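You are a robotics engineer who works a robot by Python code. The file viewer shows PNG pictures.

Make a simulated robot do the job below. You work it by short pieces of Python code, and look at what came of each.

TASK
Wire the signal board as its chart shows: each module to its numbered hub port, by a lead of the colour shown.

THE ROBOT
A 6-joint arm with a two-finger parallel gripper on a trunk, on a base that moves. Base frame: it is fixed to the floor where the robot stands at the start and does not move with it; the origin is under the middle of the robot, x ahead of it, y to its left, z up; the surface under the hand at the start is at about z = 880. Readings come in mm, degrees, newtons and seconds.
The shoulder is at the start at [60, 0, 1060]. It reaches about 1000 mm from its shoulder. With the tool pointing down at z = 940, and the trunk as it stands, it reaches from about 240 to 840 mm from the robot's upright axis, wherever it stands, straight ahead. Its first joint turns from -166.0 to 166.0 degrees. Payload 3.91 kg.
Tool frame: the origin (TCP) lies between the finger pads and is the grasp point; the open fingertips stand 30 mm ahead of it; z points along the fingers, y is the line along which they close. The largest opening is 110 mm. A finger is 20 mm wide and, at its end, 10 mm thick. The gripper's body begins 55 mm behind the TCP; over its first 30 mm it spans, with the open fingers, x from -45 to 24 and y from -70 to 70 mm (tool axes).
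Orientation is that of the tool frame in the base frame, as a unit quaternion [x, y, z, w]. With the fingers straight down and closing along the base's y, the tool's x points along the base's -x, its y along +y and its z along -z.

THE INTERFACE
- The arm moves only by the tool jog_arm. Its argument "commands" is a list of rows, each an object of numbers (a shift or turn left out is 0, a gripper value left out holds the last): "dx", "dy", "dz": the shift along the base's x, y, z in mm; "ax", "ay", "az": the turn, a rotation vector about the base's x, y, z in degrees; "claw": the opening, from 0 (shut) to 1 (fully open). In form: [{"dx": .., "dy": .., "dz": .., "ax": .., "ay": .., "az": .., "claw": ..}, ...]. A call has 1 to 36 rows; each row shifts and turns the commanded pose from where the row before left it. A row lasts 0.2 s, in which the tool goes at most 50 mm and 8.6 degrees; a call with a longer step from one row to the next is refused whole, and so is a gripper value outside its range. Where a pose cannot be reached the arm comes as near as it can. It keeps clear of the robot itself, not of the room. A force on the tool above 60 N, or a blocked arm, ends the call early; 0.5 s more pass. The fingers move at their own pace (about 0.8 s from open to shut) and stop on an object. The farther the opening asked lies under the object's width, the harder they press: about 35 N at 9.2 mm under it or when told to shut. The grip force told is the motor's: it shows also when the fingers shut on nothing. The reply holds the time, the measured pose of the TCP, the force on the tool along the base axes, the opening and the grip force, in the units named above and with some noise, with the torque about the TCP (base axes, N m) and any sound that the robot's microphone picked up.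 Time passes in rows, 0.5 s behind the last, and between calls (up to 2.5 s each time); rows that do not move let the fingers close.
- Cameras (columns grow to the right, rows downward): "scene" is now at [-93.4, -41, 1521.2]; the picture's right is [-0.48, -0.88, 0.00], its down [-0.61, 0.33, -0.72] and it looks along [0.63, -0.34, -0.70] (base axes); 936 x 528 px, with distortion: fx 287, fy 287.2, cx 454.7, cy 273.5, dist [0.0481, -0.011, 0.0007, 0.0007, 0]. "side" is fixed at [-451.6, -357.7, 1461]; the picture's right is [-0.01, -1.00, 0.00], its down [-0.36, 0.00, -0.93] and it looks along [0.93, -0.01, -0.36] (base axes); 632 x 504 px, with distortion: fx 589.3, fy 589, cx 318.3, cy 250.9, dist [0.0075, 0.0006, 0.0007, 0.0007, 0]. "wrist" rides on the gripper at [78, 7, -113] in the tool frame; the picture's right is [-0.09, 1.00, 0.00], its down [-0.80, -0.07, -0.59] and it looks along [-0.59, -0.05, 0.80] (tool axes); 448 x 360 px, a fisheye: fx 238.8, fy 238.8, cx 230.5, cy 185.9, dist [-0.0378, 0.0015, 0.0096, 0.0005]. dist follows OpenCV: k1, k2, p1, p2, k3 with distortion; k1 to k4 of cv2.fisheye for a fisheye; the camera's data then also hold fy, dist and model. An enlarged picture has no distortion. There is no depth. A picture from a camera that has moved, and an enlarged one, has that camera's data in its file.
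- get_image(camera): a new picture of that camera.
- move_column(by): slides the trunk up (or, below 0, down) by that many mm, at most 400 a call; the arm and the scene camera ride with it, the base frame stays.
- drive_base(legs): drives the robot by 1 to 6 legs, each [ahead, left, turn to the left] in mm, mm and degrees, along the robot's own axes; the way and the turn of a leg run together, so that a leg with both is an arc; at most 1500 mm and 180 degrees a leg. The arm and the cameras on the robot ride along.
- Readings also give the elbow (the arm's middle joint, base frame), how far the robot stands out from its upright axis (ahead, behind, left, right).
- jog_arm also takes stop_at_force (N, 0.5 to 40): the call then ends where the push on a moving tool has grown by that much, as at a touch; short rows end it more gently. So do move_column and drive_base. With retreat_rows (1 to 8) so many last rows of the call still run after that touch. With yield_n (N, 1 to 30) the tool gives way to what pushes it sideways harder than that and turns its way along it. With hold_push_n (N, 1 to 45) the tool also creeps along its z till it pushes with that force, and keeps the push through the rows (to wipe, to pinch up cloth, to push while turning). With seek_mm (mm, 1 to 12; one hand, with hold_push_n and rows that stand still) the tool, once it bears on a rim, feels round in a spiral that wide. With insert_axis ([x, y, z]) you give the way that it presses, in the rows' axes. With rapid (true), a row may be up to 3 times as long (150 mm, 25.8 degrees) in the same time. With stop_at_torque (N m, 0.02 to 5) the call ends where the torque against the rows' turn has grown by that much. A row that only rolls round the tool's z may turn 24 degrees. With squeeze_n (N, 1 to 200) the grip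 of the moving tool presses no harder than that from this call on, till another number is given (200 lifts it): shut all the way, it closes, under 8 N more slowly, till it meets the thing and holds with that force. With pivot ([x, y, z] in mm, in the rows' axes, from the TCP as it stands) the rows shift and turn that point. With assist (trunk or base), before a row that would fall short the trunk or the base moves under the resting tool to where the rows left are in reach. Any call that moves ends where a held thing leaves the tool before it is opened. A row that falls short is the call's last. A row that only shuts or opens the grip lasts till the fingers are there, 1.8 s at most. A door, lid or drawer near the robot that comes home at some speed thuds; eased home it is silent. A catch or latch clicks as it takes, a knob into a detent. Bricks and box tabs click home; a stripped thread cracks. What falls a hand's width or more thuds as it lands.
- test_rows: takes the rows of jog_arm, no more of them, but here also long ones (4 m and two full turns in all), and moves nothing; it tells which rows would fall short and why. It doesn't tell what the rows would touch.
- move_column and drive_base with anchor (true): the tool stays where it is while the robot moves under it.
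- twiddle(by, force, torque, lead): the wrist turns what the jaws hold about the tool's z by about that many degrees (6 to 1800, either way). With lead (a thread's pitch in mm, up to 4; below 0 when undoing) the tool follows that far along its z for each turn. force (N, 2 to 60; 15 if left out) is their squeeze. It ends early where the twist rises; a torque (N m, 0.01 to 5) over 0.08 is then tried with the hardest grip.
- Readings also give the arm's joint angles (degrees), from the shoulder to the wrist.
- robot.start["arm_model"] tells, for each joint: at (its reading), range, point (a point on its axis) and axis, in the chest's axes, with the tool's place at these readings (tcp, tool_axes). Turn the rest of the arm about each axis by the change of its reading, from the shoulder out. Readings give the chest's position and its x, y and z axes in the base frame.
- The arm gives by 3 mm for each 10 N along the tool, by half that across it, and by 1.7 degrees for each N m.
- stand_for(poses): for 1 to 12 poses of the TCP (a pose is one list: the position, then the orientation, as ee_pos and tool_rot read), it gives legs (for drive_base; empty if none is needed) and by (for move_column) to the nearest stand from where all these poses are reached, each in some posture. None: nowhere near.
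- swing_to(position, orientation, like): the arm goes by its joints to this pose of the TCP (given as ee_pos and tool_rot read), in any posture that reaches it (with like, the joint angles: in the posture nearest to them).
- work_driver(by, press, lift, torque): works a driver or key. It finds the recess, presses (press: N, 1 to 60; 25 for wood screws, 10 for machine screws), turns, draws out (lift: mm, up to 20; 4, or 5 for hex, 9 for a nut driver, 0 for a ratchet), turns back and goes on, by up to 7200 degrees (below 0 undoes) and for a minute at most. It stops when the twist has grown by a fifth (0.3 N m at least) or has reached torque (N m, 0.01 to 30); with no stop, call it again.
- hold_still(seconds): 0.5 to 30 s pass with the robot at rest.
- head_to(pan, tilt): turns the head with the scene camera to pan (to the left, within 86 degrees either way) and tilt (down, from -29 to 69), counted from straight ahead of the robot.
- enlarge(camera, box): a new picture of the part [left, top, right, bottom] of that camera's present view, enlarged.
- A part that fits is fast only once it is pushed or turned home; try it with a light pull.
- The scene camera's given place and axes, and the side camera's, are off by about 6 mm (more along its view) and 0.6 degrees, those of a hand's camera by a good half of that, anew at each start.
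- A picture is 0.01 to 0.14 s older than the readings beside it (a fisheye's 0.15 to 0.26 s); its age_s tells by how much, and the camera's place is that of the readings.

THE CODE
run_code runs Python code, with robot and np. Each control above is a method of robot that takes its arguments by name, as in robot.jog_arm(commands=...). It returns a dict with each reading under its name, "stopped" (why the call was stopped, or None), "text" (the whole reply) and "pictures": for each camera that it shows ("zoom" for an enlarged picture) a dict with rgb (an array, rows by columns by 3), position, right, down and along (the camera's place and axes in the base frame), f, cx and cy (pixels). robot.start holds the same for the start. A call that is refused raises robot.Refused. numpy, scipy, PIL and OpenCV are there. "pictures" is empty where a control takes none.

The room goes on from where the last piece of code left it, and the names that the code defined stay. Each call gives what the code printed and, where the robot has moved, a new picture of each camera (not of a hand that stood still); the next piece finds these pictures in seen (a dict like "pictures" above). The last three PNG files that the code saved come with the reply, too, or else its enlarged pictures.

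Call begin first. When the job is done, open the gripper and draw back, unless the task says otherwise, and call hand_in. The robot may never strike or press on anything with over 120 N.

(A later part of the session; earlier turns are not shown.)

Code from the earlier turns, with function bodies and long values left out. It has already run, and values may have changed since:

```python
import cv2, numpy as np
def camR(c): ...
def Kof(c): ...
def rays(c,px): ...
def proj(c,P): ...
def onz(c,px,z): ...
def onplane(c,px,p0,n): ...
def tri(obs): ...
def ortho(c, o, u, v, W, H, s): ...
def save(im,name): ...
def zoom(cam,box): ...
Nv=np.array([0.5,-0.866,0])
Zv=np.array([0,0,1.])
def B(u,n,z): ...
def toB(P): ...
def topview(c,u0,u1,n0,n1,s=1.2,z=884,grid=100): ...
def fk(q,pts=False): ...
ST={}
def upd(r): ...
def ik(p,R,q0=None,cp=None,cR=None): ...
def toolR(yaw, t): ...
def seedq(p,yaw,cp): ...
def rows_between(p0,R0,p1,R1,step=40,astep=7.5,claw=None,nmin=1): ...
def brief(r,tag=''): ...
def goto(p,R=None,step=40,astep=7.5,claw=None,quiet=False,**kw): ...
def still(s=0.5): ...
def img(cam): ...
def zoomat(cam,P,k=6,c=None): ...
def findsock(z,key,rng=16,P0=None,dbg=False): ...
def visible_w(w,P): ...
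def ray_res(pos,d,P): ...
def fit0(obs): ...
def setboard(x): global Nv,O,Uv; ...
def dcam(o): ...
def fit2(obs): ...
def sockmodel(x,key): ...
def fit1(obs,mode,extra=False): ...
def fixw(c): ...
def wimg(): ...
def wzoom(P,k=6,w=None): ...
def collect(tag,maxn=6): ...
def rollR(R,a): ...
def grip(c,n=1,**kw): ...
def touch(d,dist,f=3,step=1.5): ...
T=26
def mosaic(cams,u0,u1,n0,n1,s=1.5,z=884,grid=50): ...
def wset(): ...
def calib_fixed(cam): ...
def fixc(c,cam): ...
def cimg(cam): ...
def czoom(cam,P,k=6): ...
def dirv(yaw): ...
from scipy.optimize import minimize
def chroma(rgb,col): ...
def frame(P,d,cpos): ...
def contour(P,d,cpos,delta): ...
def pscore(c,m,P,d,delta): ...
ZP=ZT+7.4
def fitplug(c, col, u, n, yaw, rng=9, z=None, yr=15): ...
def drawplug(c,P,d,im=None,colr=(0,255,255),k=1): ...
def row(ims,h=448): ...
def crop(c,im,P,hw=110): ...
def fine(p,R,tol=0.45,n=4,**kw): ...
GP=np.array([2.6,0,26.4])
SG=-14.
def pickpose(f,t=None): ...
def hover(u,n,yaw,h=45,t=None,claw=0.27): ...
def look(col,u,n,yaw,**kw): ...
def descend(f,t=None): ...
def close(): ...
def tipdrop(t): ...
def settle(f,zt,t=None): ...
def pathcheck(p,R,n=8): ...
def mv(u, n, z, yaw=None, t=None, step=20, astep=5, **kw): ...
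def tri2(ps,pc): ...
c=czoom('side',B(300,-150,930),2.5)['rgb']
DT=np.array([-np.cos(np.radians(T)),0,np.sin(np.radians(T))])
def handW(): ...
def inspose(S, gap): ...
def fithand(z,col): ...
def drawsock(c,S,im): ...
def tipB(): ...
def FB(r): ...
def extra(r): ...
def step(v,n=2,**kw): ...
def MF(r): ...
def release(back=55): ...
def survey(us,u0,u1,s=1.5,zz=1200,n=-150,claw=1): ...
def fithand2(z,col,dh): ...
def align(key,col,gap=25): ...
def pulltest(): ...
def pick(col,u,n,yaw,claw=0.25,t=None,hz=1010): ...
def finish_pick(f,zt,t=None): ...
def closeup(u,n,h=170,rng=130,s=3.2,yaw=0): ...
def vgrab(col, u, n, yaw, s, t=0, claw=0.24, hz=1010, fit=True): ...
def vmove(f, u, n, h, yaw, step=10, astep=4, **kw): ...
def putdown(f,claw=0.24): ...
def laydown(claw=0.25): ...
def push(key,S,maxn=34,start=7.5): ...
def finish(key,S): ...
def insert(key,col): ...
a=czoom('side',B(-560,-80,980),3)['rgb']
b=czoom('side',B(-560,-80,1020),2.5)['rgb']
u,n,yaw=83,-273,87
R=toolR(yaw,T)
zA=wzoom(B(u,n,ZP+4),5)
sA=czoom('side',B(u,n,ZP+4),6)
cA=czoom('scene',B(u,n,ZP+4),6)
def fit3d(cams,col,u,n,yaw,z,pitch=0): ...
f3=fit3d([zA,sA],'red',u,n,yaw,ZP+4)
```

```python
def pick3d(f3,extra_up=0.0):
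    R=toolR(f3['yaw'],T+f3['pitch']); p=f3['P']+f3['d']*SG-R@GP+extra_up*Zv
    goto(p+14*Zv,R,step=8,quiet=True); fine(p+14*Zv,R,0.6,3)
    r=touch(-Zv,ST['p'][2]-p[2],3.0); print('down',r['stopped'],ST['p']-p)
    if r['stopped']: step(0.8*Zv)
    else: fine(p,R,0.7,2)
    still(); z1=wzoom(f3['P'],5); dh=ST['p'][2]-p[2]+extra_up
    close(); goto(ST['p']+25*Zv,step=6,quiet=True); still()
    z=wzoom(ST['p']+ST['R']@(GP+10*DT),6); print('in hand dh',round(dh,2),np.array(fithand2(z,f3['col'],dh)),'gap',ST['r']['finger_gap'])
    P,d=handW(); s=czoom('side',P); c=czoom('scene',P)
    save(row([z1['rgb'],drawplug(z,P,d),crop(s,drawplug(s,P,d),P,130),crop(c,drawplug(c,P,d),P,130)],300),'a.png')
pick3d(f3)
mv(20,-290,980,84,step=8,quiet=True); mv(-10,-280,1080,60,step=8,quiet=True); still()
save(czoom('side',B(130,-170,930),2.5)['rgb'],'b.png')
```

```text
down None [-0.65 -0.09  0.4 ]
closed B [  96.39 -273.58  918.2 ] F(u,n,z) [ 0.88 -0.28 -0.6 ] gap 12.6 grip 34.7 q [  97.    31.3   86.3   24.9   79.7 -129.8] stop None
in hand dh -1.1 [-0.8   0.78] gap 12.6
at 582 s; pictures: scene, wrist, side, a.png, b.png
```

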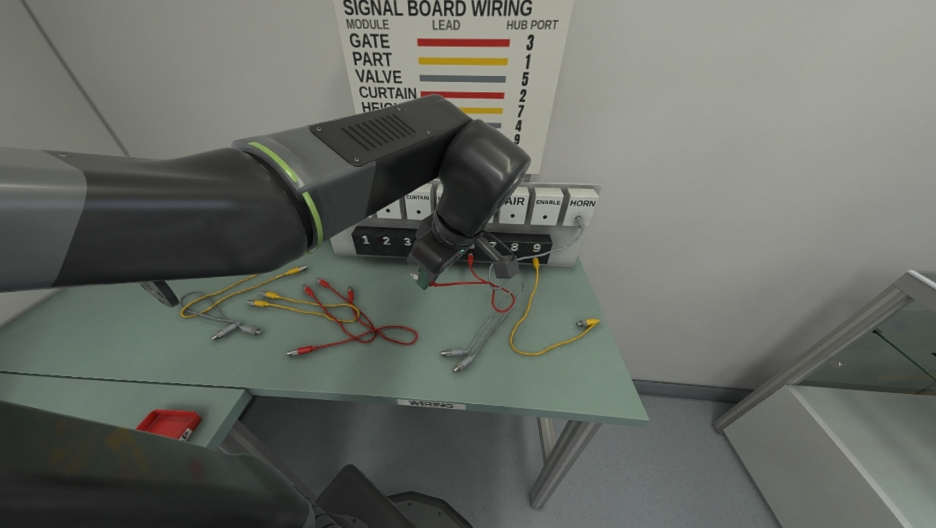

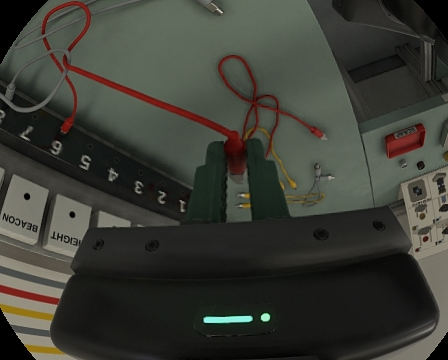

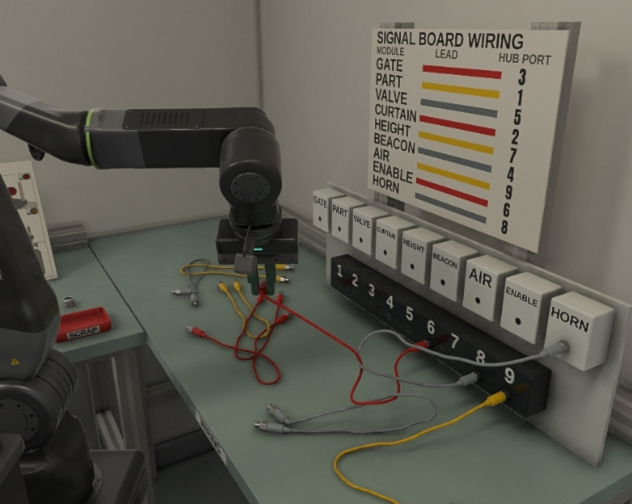

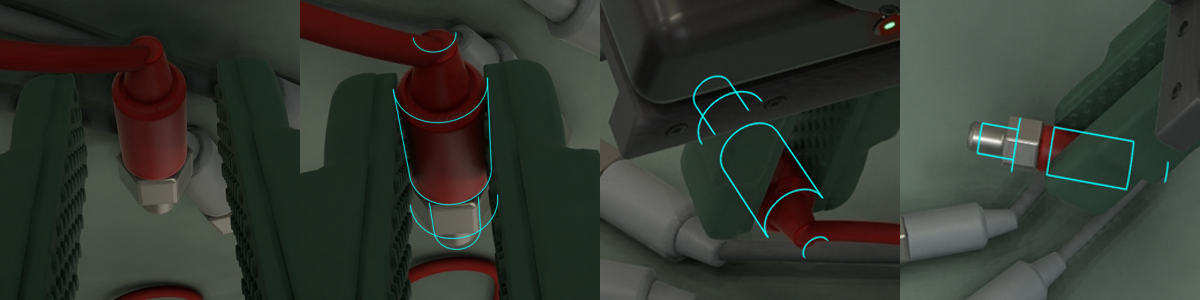

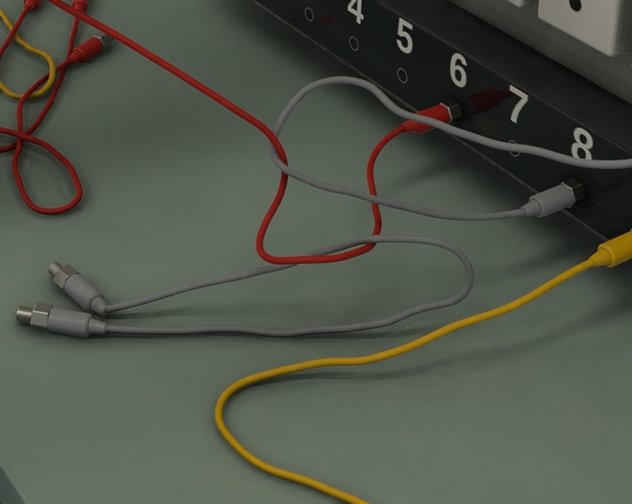

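```python
mv(130,-200,1110,20,step=10,astep=3,quiet=True); mv(234,-115,1075,0,step=10,astep=3,quiet=True)
if insert('ENABLE','red'):
    mv(200,-190,1170,0,20,quiet=True); save(closeup(150,-190,h=260,rng=170,s=2.4),'top.png')
```

```text
align ENABLE axial -1.0 0.77 sock [ 0.57 -2.    0.62] 0.92 0.03
push ENABLE snap True tip [ 234.35    7.98 1064.86] tip-S [0.15 0.21] F [ -2.34 -14.7    1.68] steps 18 [(15, ['heard: snap'])]
   n/F: -5.0/-0 -4.5/0 -4.6/0 -4.6/0 -2.1/1 -2.3/1 -2.1/2 -0.6/2 1.1/4 2.5/4 2.5/6 2.6/8 3.0/9 3.0/10 6.0/11 7.7/10 8.2/10 8.0/15
pull [2.26 3.54 1.94] moved -0.52 ok True []
released 29.4 []
INSERTED ENABLE
at 620 s; pictures: scene, wrist, side, b.png, top.png
```

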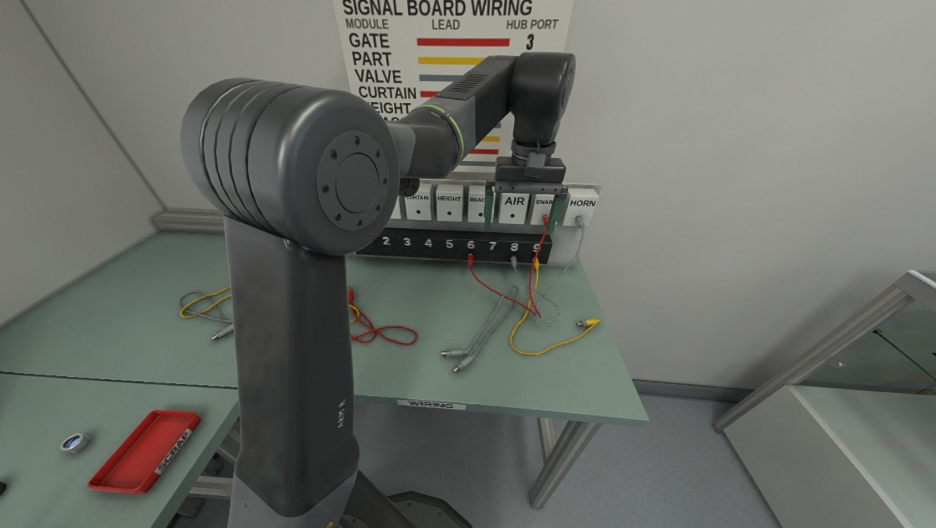

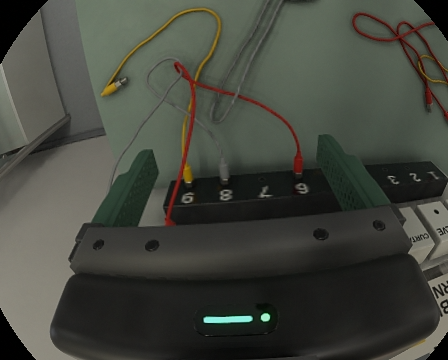

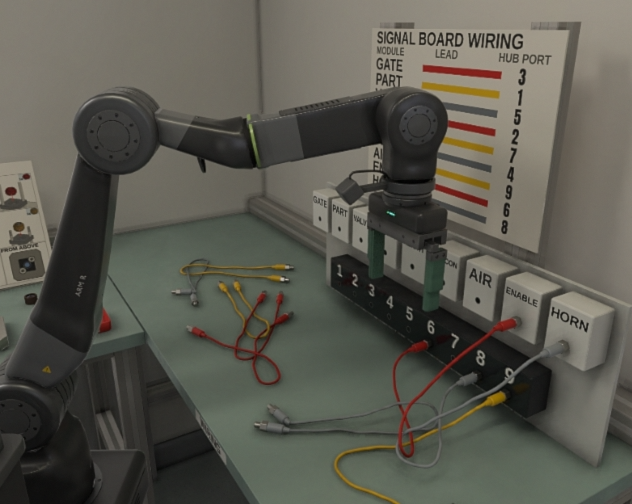

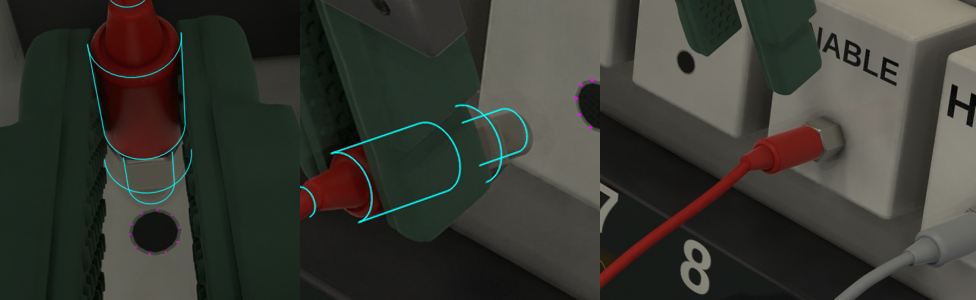

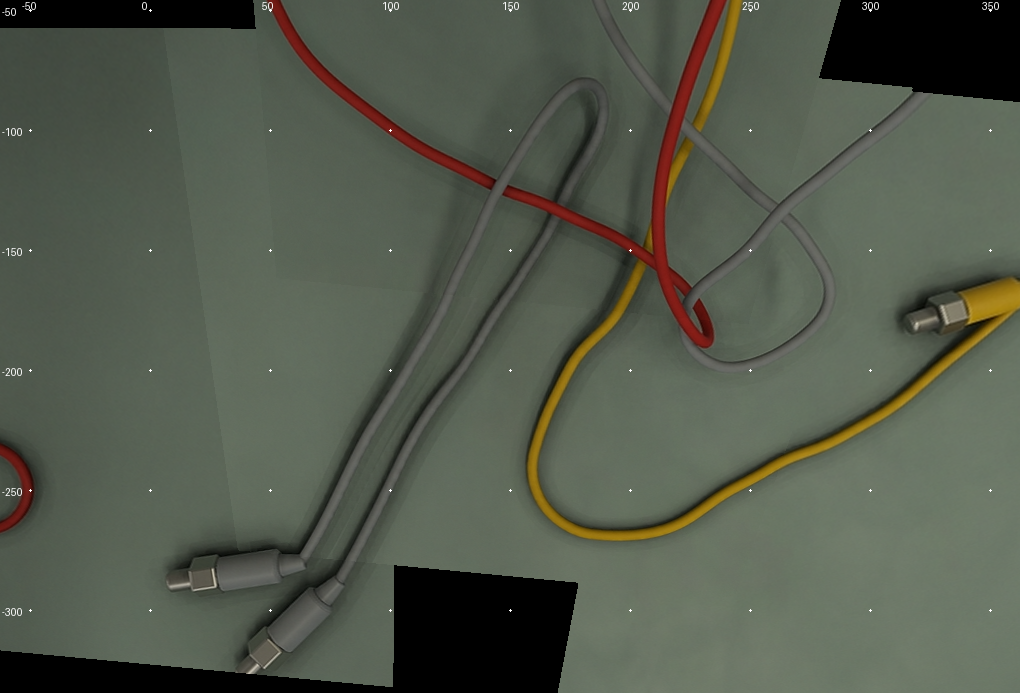

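```python
g=pick('grey',41,-283,96,claw=0.235)
mv(50,-260,980,70,step=10,quiet=True)
mv(120,-150,1100,20,30,step=10,quiet=True); a=czoom('side',B(130,-170,960),2.5)['rgb']
mv(130,-105,1220,0,45,step=8,quiet=True); b=czoom('side',B(130,-170,980),2.5)['rgb']
mv(130,-100,1310,-10,55,step=8,quiet=True); still(); c=czoom('side',B(130,-170,980),2.5)['rgb']
save(row([a,b,c],380),'b.png')
```

```text
plug grey [  41.16 -282.07   98.56    0.46]
touch z 915.4 True want 912.2679278039495 err [0.62 0.81]
Traceback (most recent call last):
  File "code51", line 2, in <module>
    g=pick('grey',41,-283,96,claw=0.235)
  File "code32", line 16, in pick
    save(row([f['im'],wzoom(f['P'],4)['rgb']]),'a.png'); raise RuntimeError('touched high')
                                                         ^^^^^^^^^^^^^^^^^^^^^^^^^^^^^^^^^^
RuntimeError: touched high
at 631 s; pictures: scene, wrist, side, a.png
```

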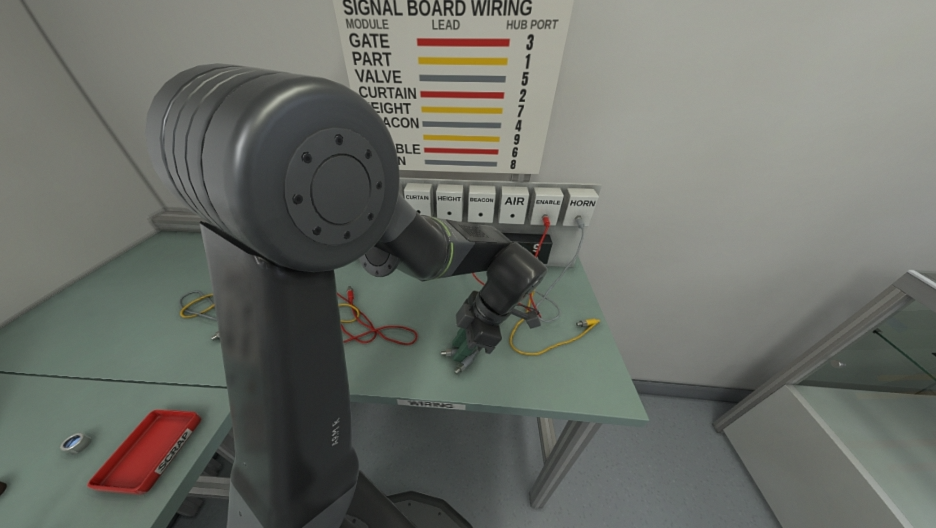

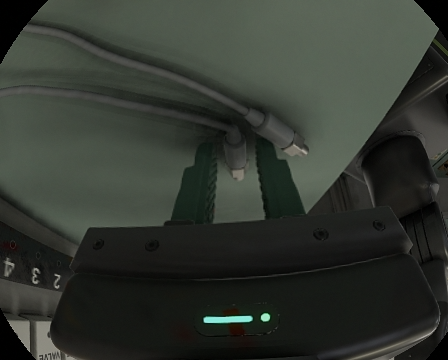

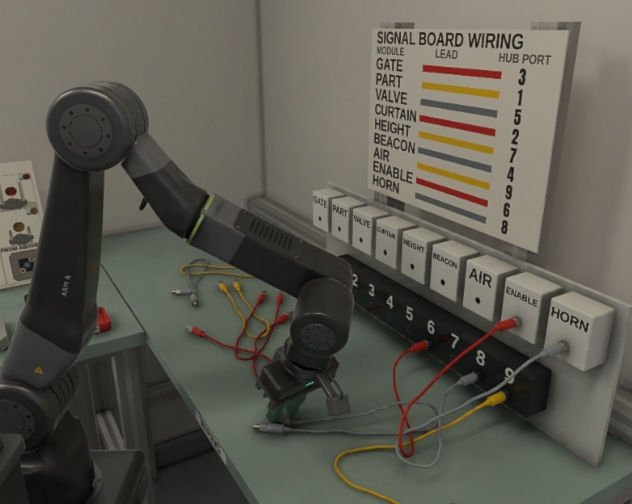

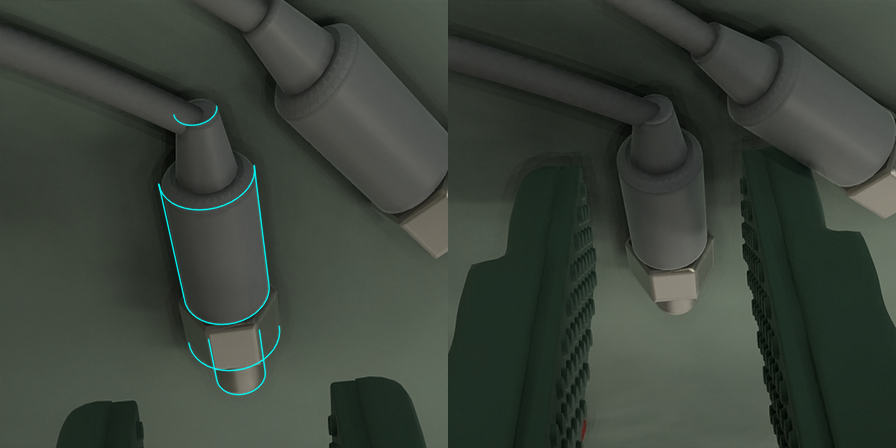

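```python
f=ST['f']
grip(0.19); grip(0.19,2); print(ST['r']['finger_gap'])
r=touch(-Zv,9,3.5); zt=ST['p'][2]; print('touch',zt); step(1.2*Zv)
assert zt<913.6
g=finish_pick(f,min(zt,912.4))
mv(50,-260,980,70,step=10,quiet=True)
mv(120,-150,1100,20,30,step=10,quiet=True); a=czoom('side',B(130,-170,960),2.5)['rgb']
mv(130,-105,1220,0,45,step=8,quiet=True); b=czoom('side',B(130,-170,980),2.5)['rgb']
mv(130,-100,1310,-10,55,step=8,quiet=True); still(); c=czoom('side',B(130,-170,980),2.5)['rgb']
save(row([a,b,c],380),'b.png')
```

```text
21.4
touch 911.5
settle [  45.01 -281.23   99.04    0.31] shift [-1.08 -0.32  0.42]
closed B [  56.33 -279.41  913.2 ] F(u,n,z) [ 0.45 -0.61  0.1 ] gap 12.2 grip 35.0 q [  90.    29.1   90.8   20.2   78.  -136.7] stop None
in hand dh 0.7 [2.3  0.41] gap 12.2
at 653 s; pictures: scene, wrist, side, a.png, b.png
```

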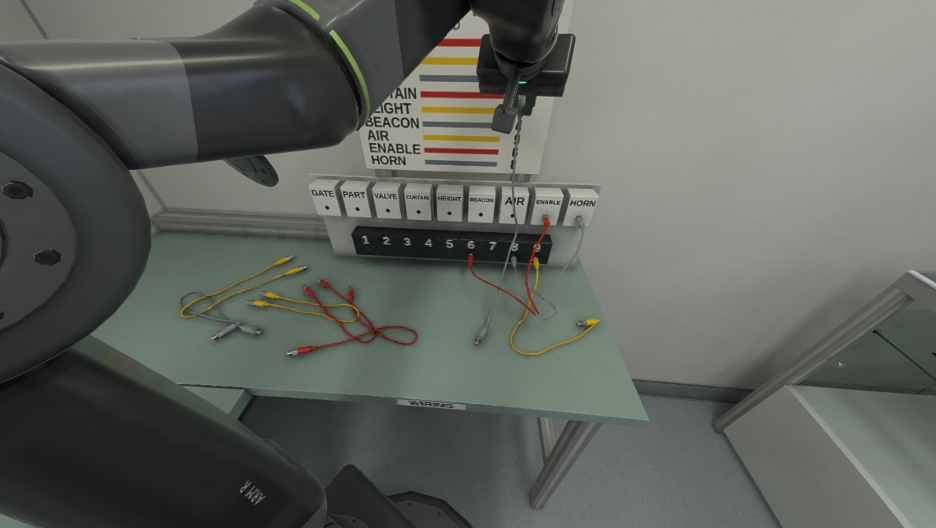

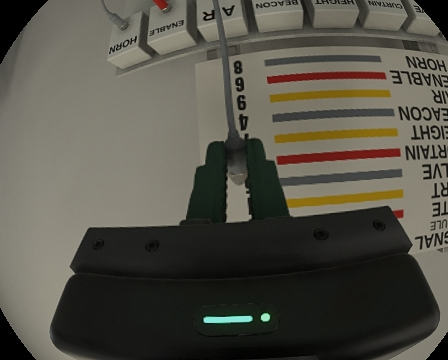

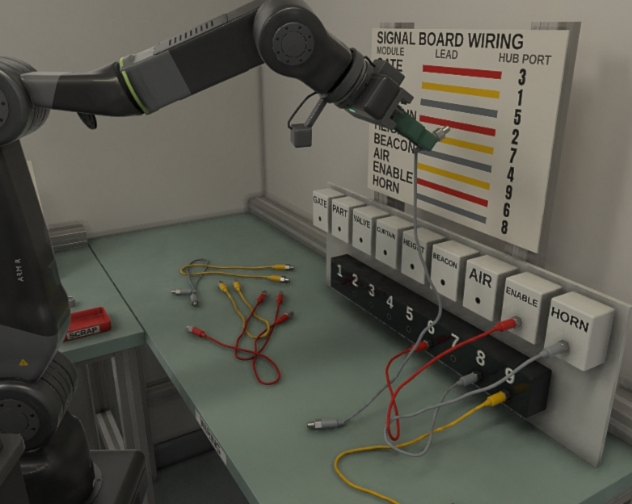

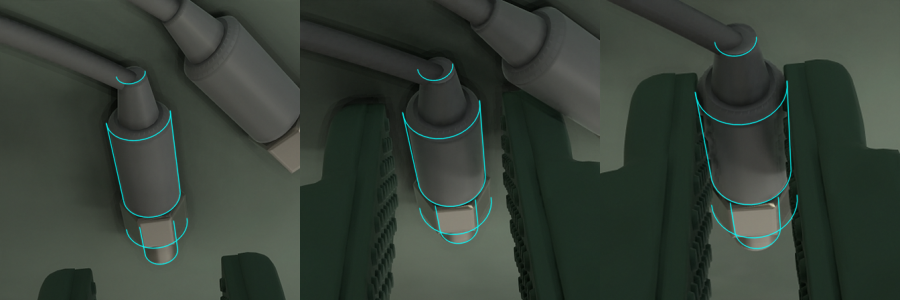

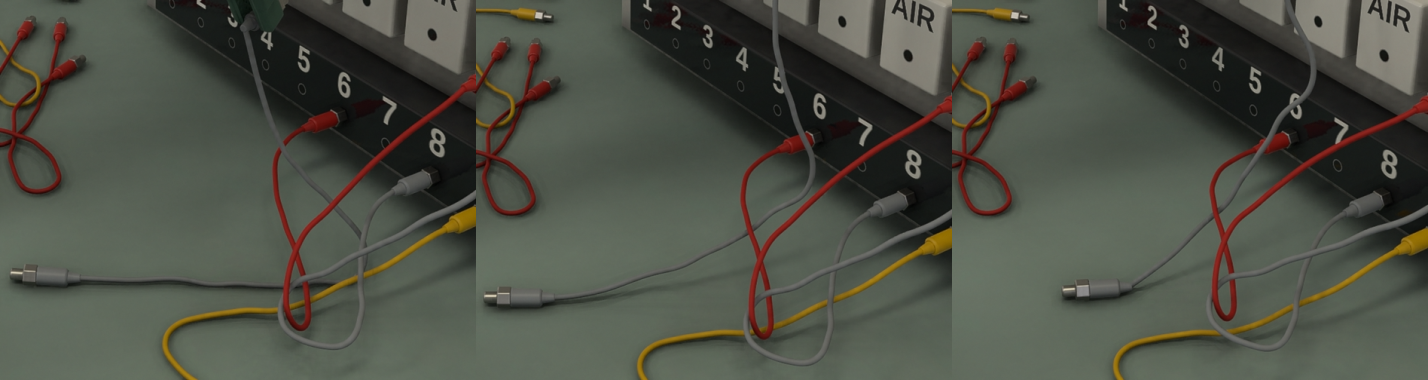

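```python
mv(125,-85,1380,-15,62,step=6,quiet=True); a=czoom('side',B(110,-130,960),3)['rgb']
mv(115,-75,1440,-15,68,step=6,quiet=True); still(1.5); b=czoom('side',B(110,-130,960),3)['rgb']; c=czoom('scene',B(110,-130,960),5)['rgb']
save(row([a,b,c[:,180:-180]],400),'b.png'); print(FB(ST['r']))
```

```text
[ 0.35  0.6  -0.2 ]
at 664 s; pictures: scene, wrist, side, b.png
```

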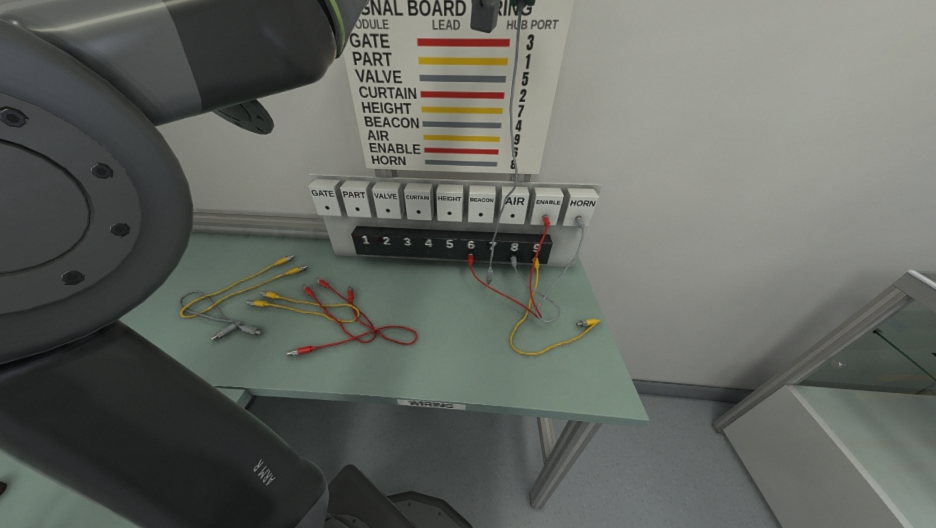

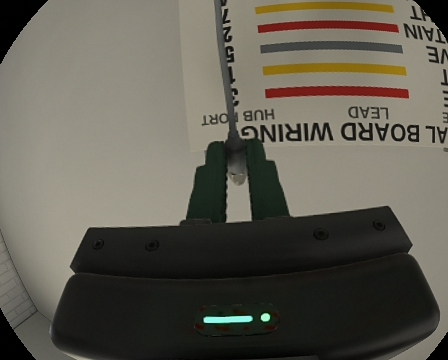

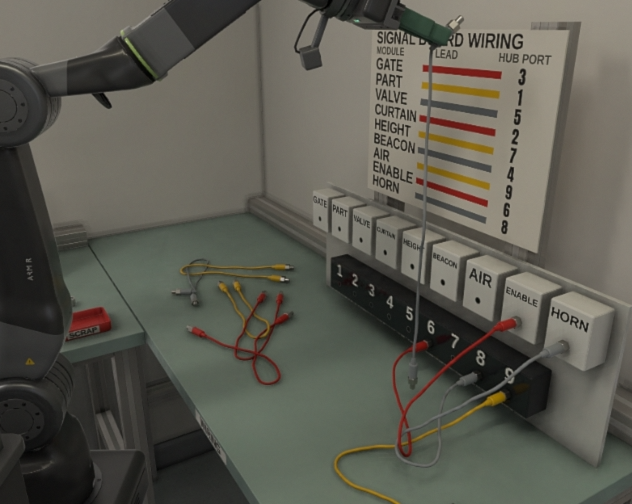

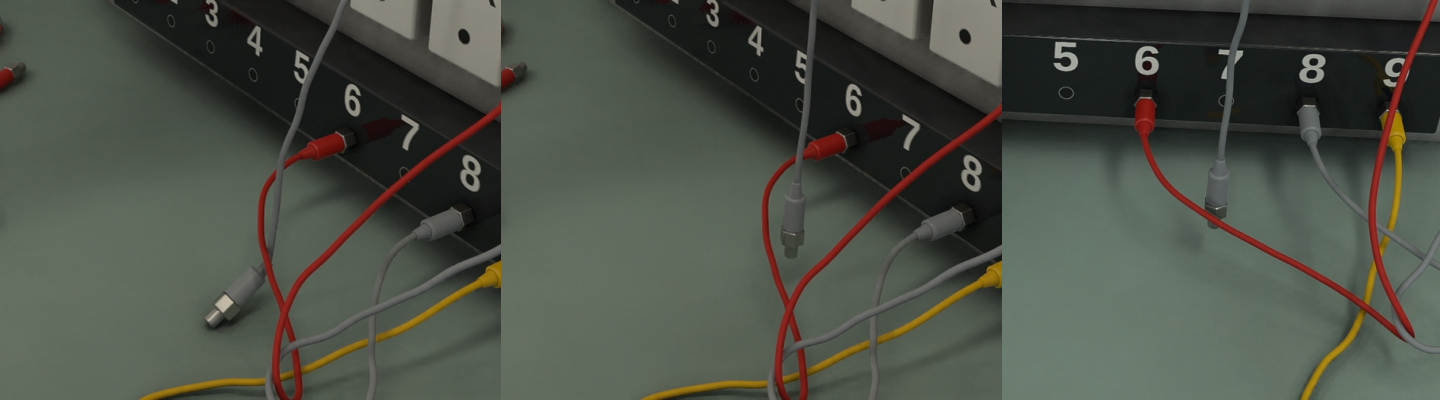

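```python
def trymv(u,n,z,yaw,t):
    R=toolR(yaw,t); p=B(u,n,z)-R@GP; r=robot.test_rows(commands=rows_between(ST['p'],ST['R'],p,R,200,25)); print(pathcheck(p,R),r['text'][:300])
mv(115,-80,1485,-15,72,step=6,quiet=True)
trymv(10,-220,1485,-15,66)
mv(10,-220,1480,-15,66,step=6,astep=2,quiet=True); still(2.0)
mv(10,-220,1420,-15,62,step=6,astep=2,quiet=True); a=czoom('side',B(20,-260,930),3)['rgb']
mv(20,-300,1360,-10,52,step=7,astep=2,quiet=True); b=czoom('side',B(20,-260,930),3)['rgb']
mv(70,-320,1270,0,45,step=8,astep=2,quiet=True); c=czoom('side',B(20,-260,930),3)['rgb']
save(row([a,b,c],330),'b.png')
```

```text
(array([65.94, -5.23, 51.92, -8.78, 67.75,  6.9 ]), np.float64(7.963093901523096e-13)) every row is in reach
at 688 s; pictures: scene, wrist, side, b.png
```

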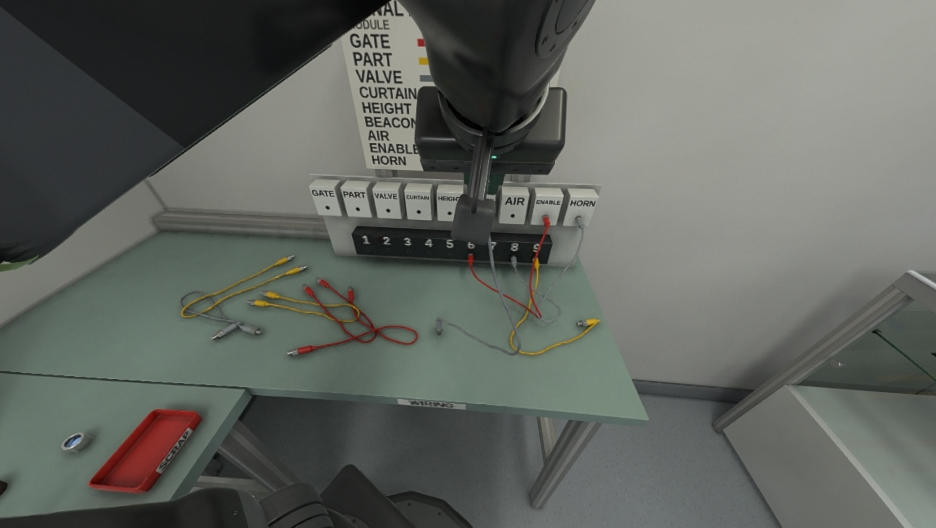

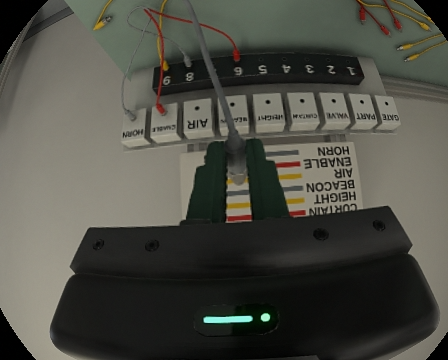

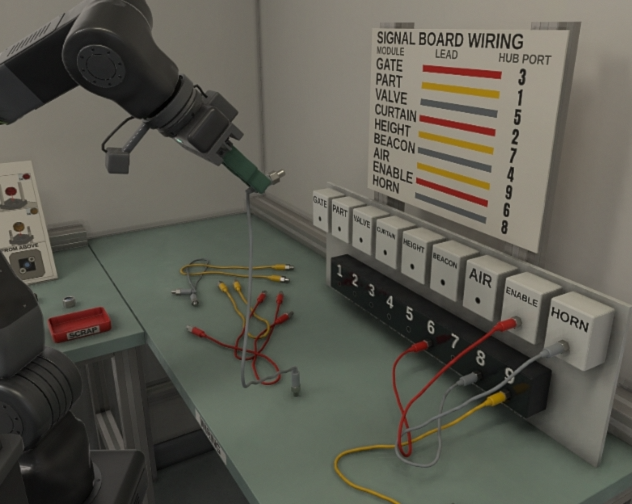

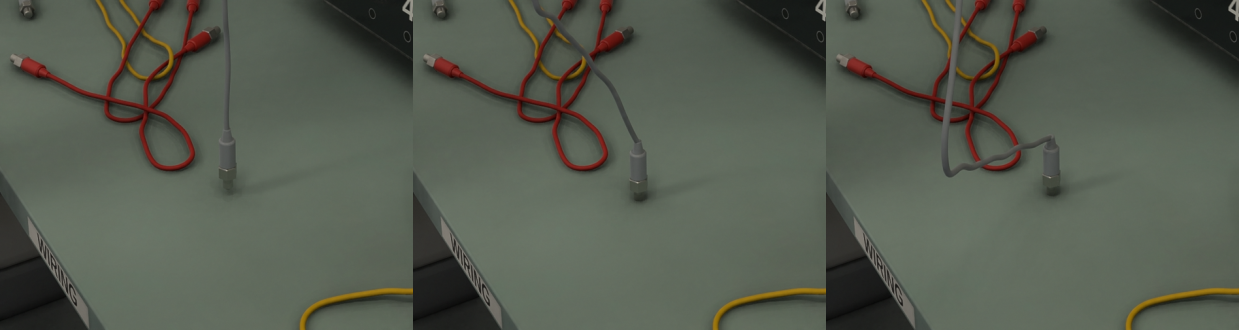

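```python
mv(230,-320,1290,-15,45,step=8,astep=2,quiet=True); a=czoom('side',B(40,-260,930),3)['rgb']
mv(270,-310,1290,-15,45,step=5,astep=2,quiet=True); still(1); b=czoom('side',B(40,-260,930),3)['rgb']
save(row([a,b],330),'b.png')
```

```text
at 697 s; pictures: scene, wrist, side, b.png
```

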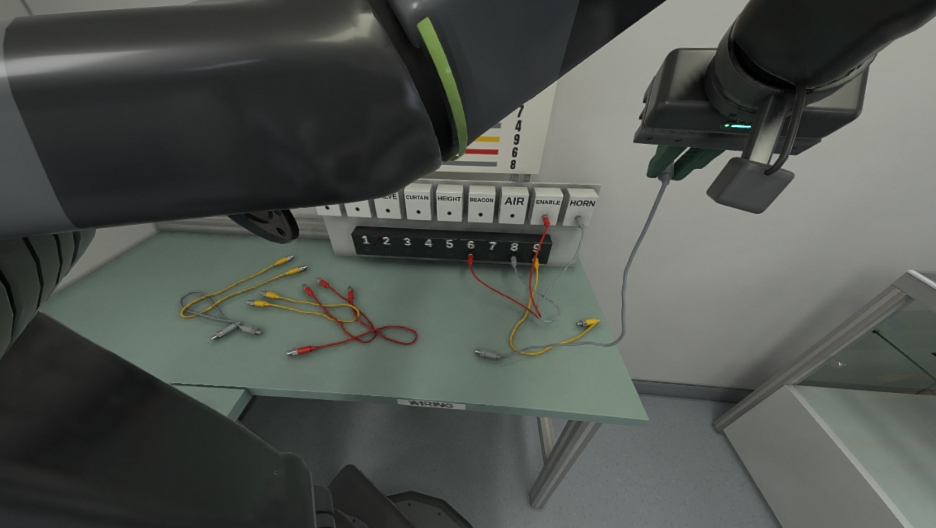

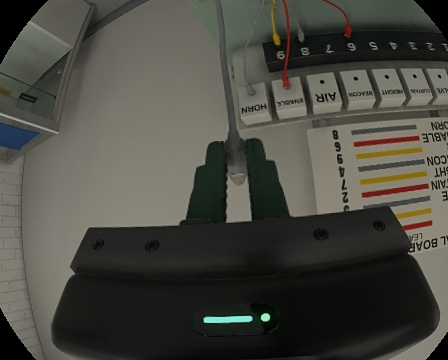

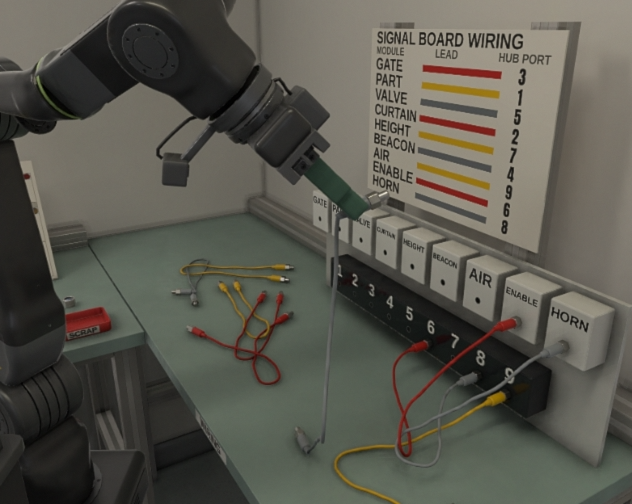

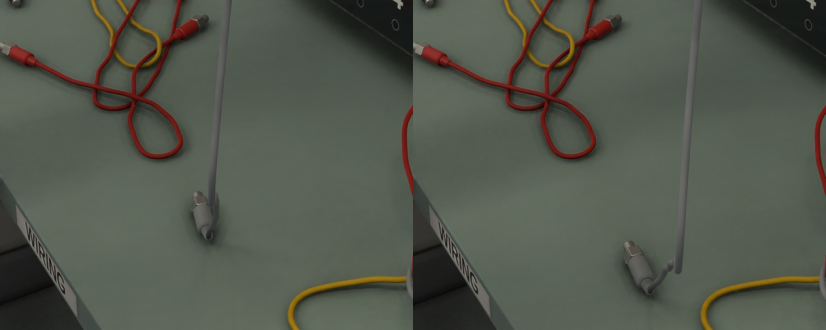

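```python
mv(120,-230,1160,0,32,step=10,astep=3,quiet=True); mv(10,-150,1020,0,T,step=10,astep=3,quiet=True); mv(0,-100,955,0,T,step=10,quiet=True)
if insert(5,'grey'):
    mv(20,-150,1080,0,20,quiet=True); save(survey([120],-150,420,zz=1220,n=-190),'top.png')
```

```text
align 5 axial 2.2 0.44 sock [ 0.9  -2.    0.75] 0.86 0.03
push 5 snap True tip [ -0.18  10.57 942.02] tip-S [-0.98  0.29] F [  0.18 -15.21  -0.08] steps 20 [(16, ['heard: snap'])]
   n/F: -7.3/0 -6.6/-0 -3.9/-0 -3.5/-0 -3.9/0 -1.7/-0 -0.3/1 -0.1/2 0.9/1 1.9/4 3.6/3 3.8/5 3.7/7 4.3/9 4.6/10 5.0/12 7.5/9 10.3/9 10.5/13 10.6/15
pull [ 1.93  5.48 -1.82] moved 0.11 ok True []
released 29.0 []
INSERTED 5
at 745 s; pictures: scene, wrist, side, b.png, top.png
```

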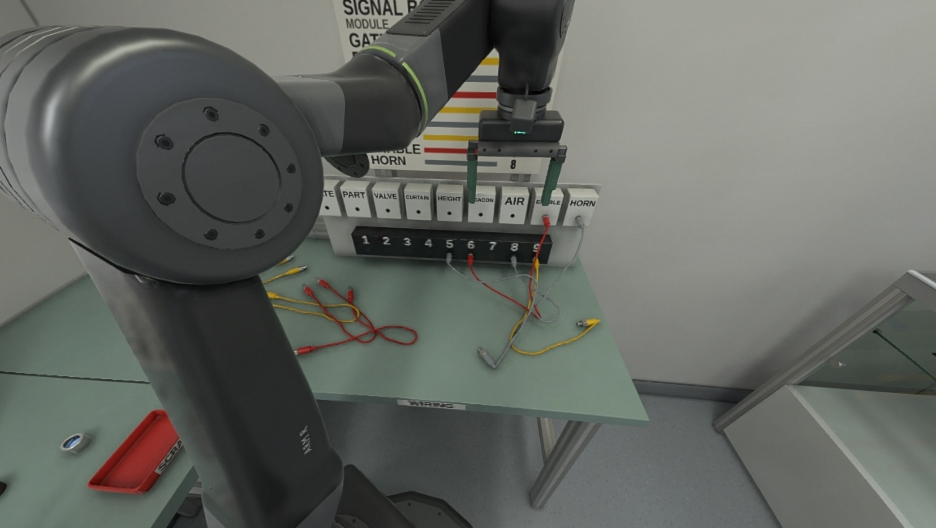

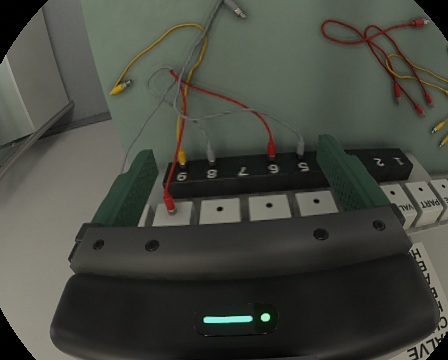

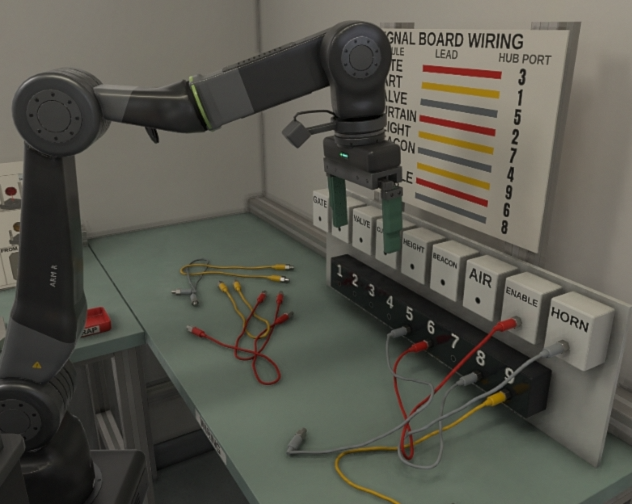

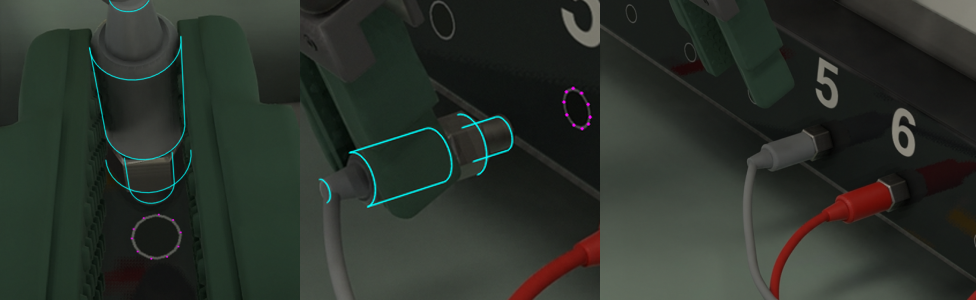

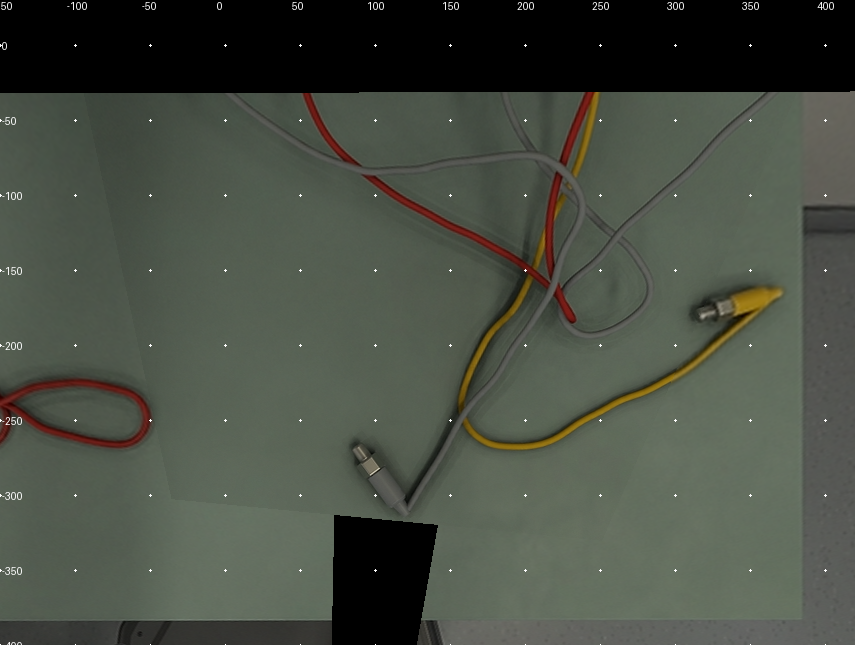

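```python
g=pick('grey',106,-291,37)
mv(60,-310,960,50,step=8,quiet=True)
mv(-40,-340,960,80,step=8,quiet=True)
mv(-150,-345,925,85,step=8,quiet=True); still(1)
save(czoom('side',B(20,-200,930),2.2)['rgb'],'b.png')
```

```text
plug grey [ 109.46 -294.61   36.8     0.49]
touch z 912.3 True want 912.2679278039495 err [-0.77 -0.51]
settle [ 110.8  -299.59   40.51    0.22] shift [-2.31  1.76  0.42]
closed B [ 118.07 -308.56  913.8 ] F(u,n,z) [-0.15 -0.26  3.  ] gap 12.3 grip 35.1 q [ 103.6   22.8   98.4   30.3   59.7 -100.2] stop None
in hand dh 0.5 [0.5  0.31] gap 12.3
at 770 s; pictures: scene, wrist, side, a.png, b.png
```

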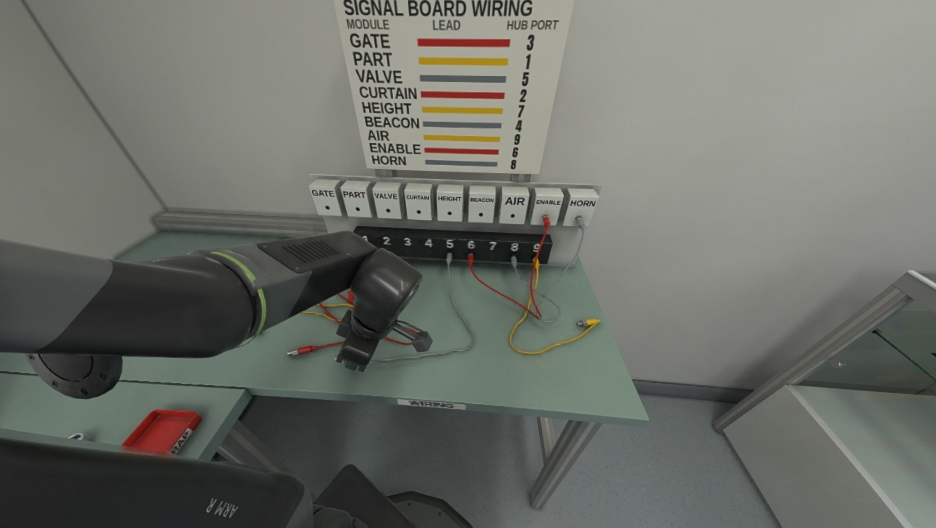

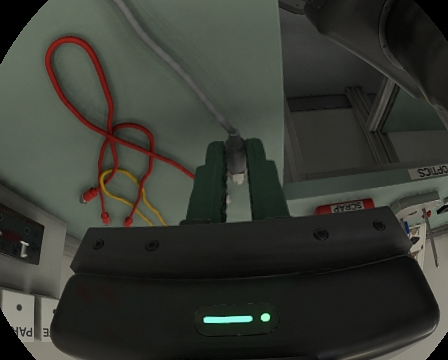

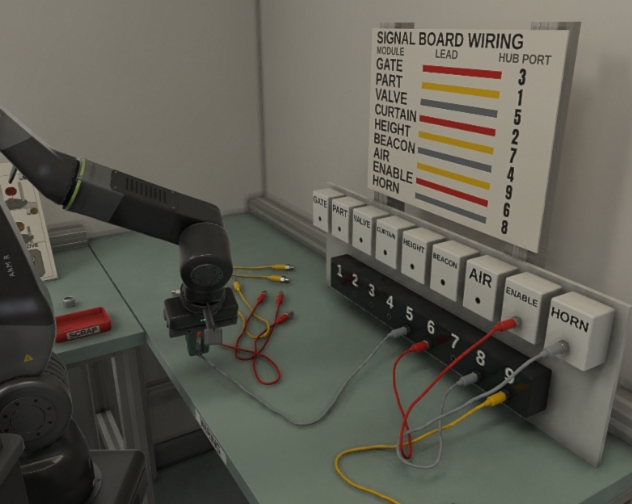

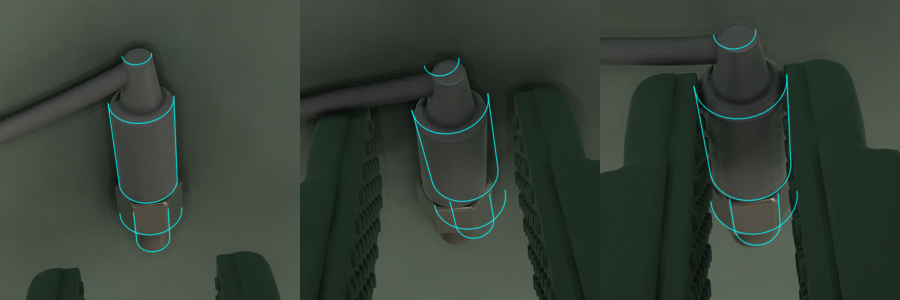

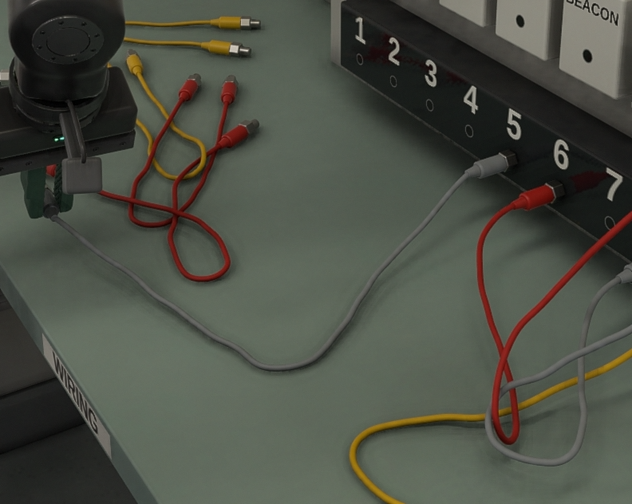

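```python
mv(-135,-330,903,75,step=6,quiet=True); laydown()
goto(ST['p']+90*Zv+40*Nv,quiet=True)
goto(B(-400,-180,1080),toolR(10,15),quiet=True)
g=pick('yellow',-495,-8,-35,hz=985)
mv(-560,-70,1000,0,step=10,quiet=True)
mv(-680,-170,1020,40,step=10,quiet=True); a=czoom('side',B(-580,-200,930),3.5)['rgb']
mv(-690,-310,1030,70,step=8,quiet=True); still(); b=czoom('side',B(-580,-200,930),3.5)['rgb']
save(row([a,b],450),'b.png')
```

```text
down at 914.1 True
plug yellow [-494.8    -7.69  -35.36    0.95]
touch z 911.8 True want 912.2679278039495 err [-1.04  2.  ]
settle [-495.38   -7.67  -35.49    0.82] shift [ 0.33 -1.61 -0.48]
closed B [-503.39  -14.54  911.2 ] F(u,n,z) [ 0.43  0.33 -0.5 ] gap 12.5 grip 35.2 q [ 16.1  57.   49.2 -27.3  71.1  88. ] stop None
in hand dh -1.6 [-1.2   0.82] gap 12.5
at 808 s; pictures: scene, wrist, side, a.png, b.png
```

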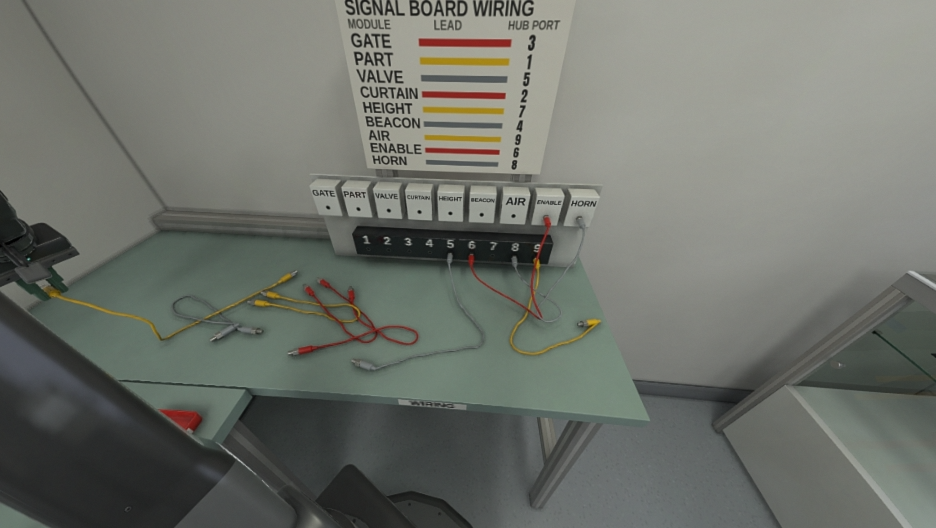

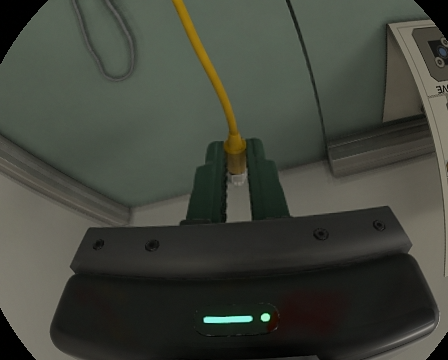

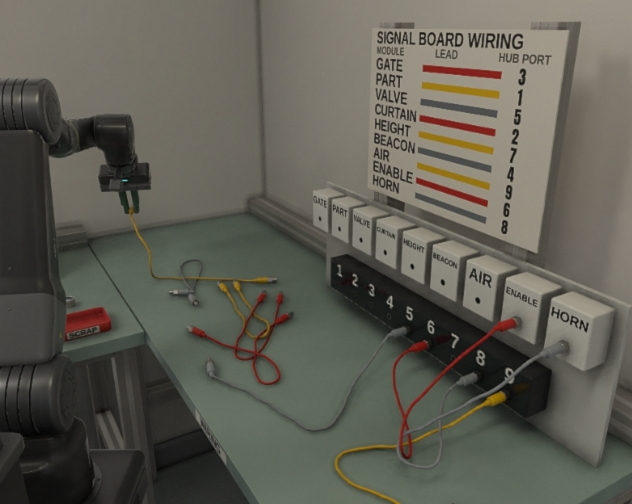

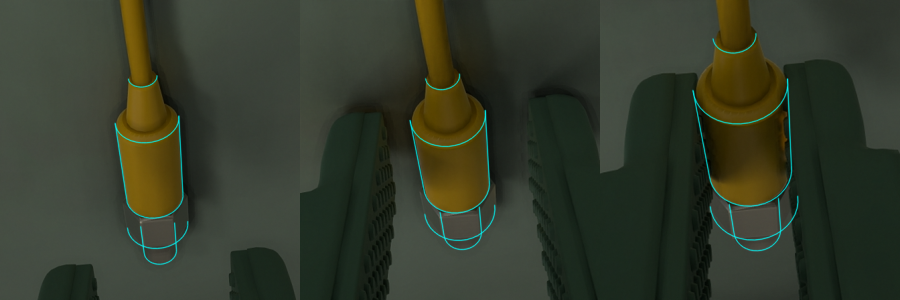

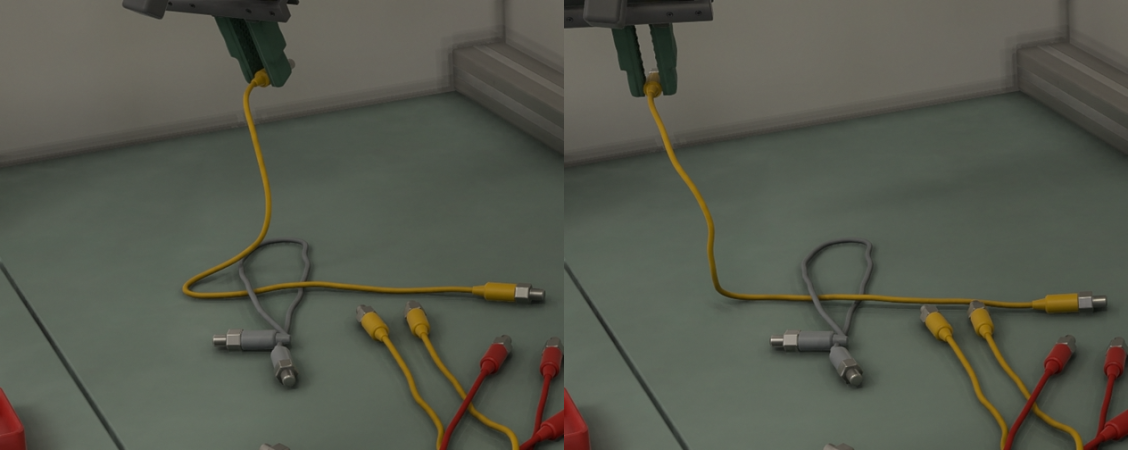

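```python
ims=[]
for (u,n,z,yaw,t) in [(-680,-320,1150,60,35),(-660,-320,1260,55,48),(-630,-310,1350,55,58)]:
    mv(u,n,z,yaw,t,step=7,astep=2,quiet=True); ims.append(czoom('side',B(-560,-220,950),3.5)['rgb'])
save(row(ims,380),'b.png')
```

```text
at 819 s; pictures: scene, wrist, side, b.png
```

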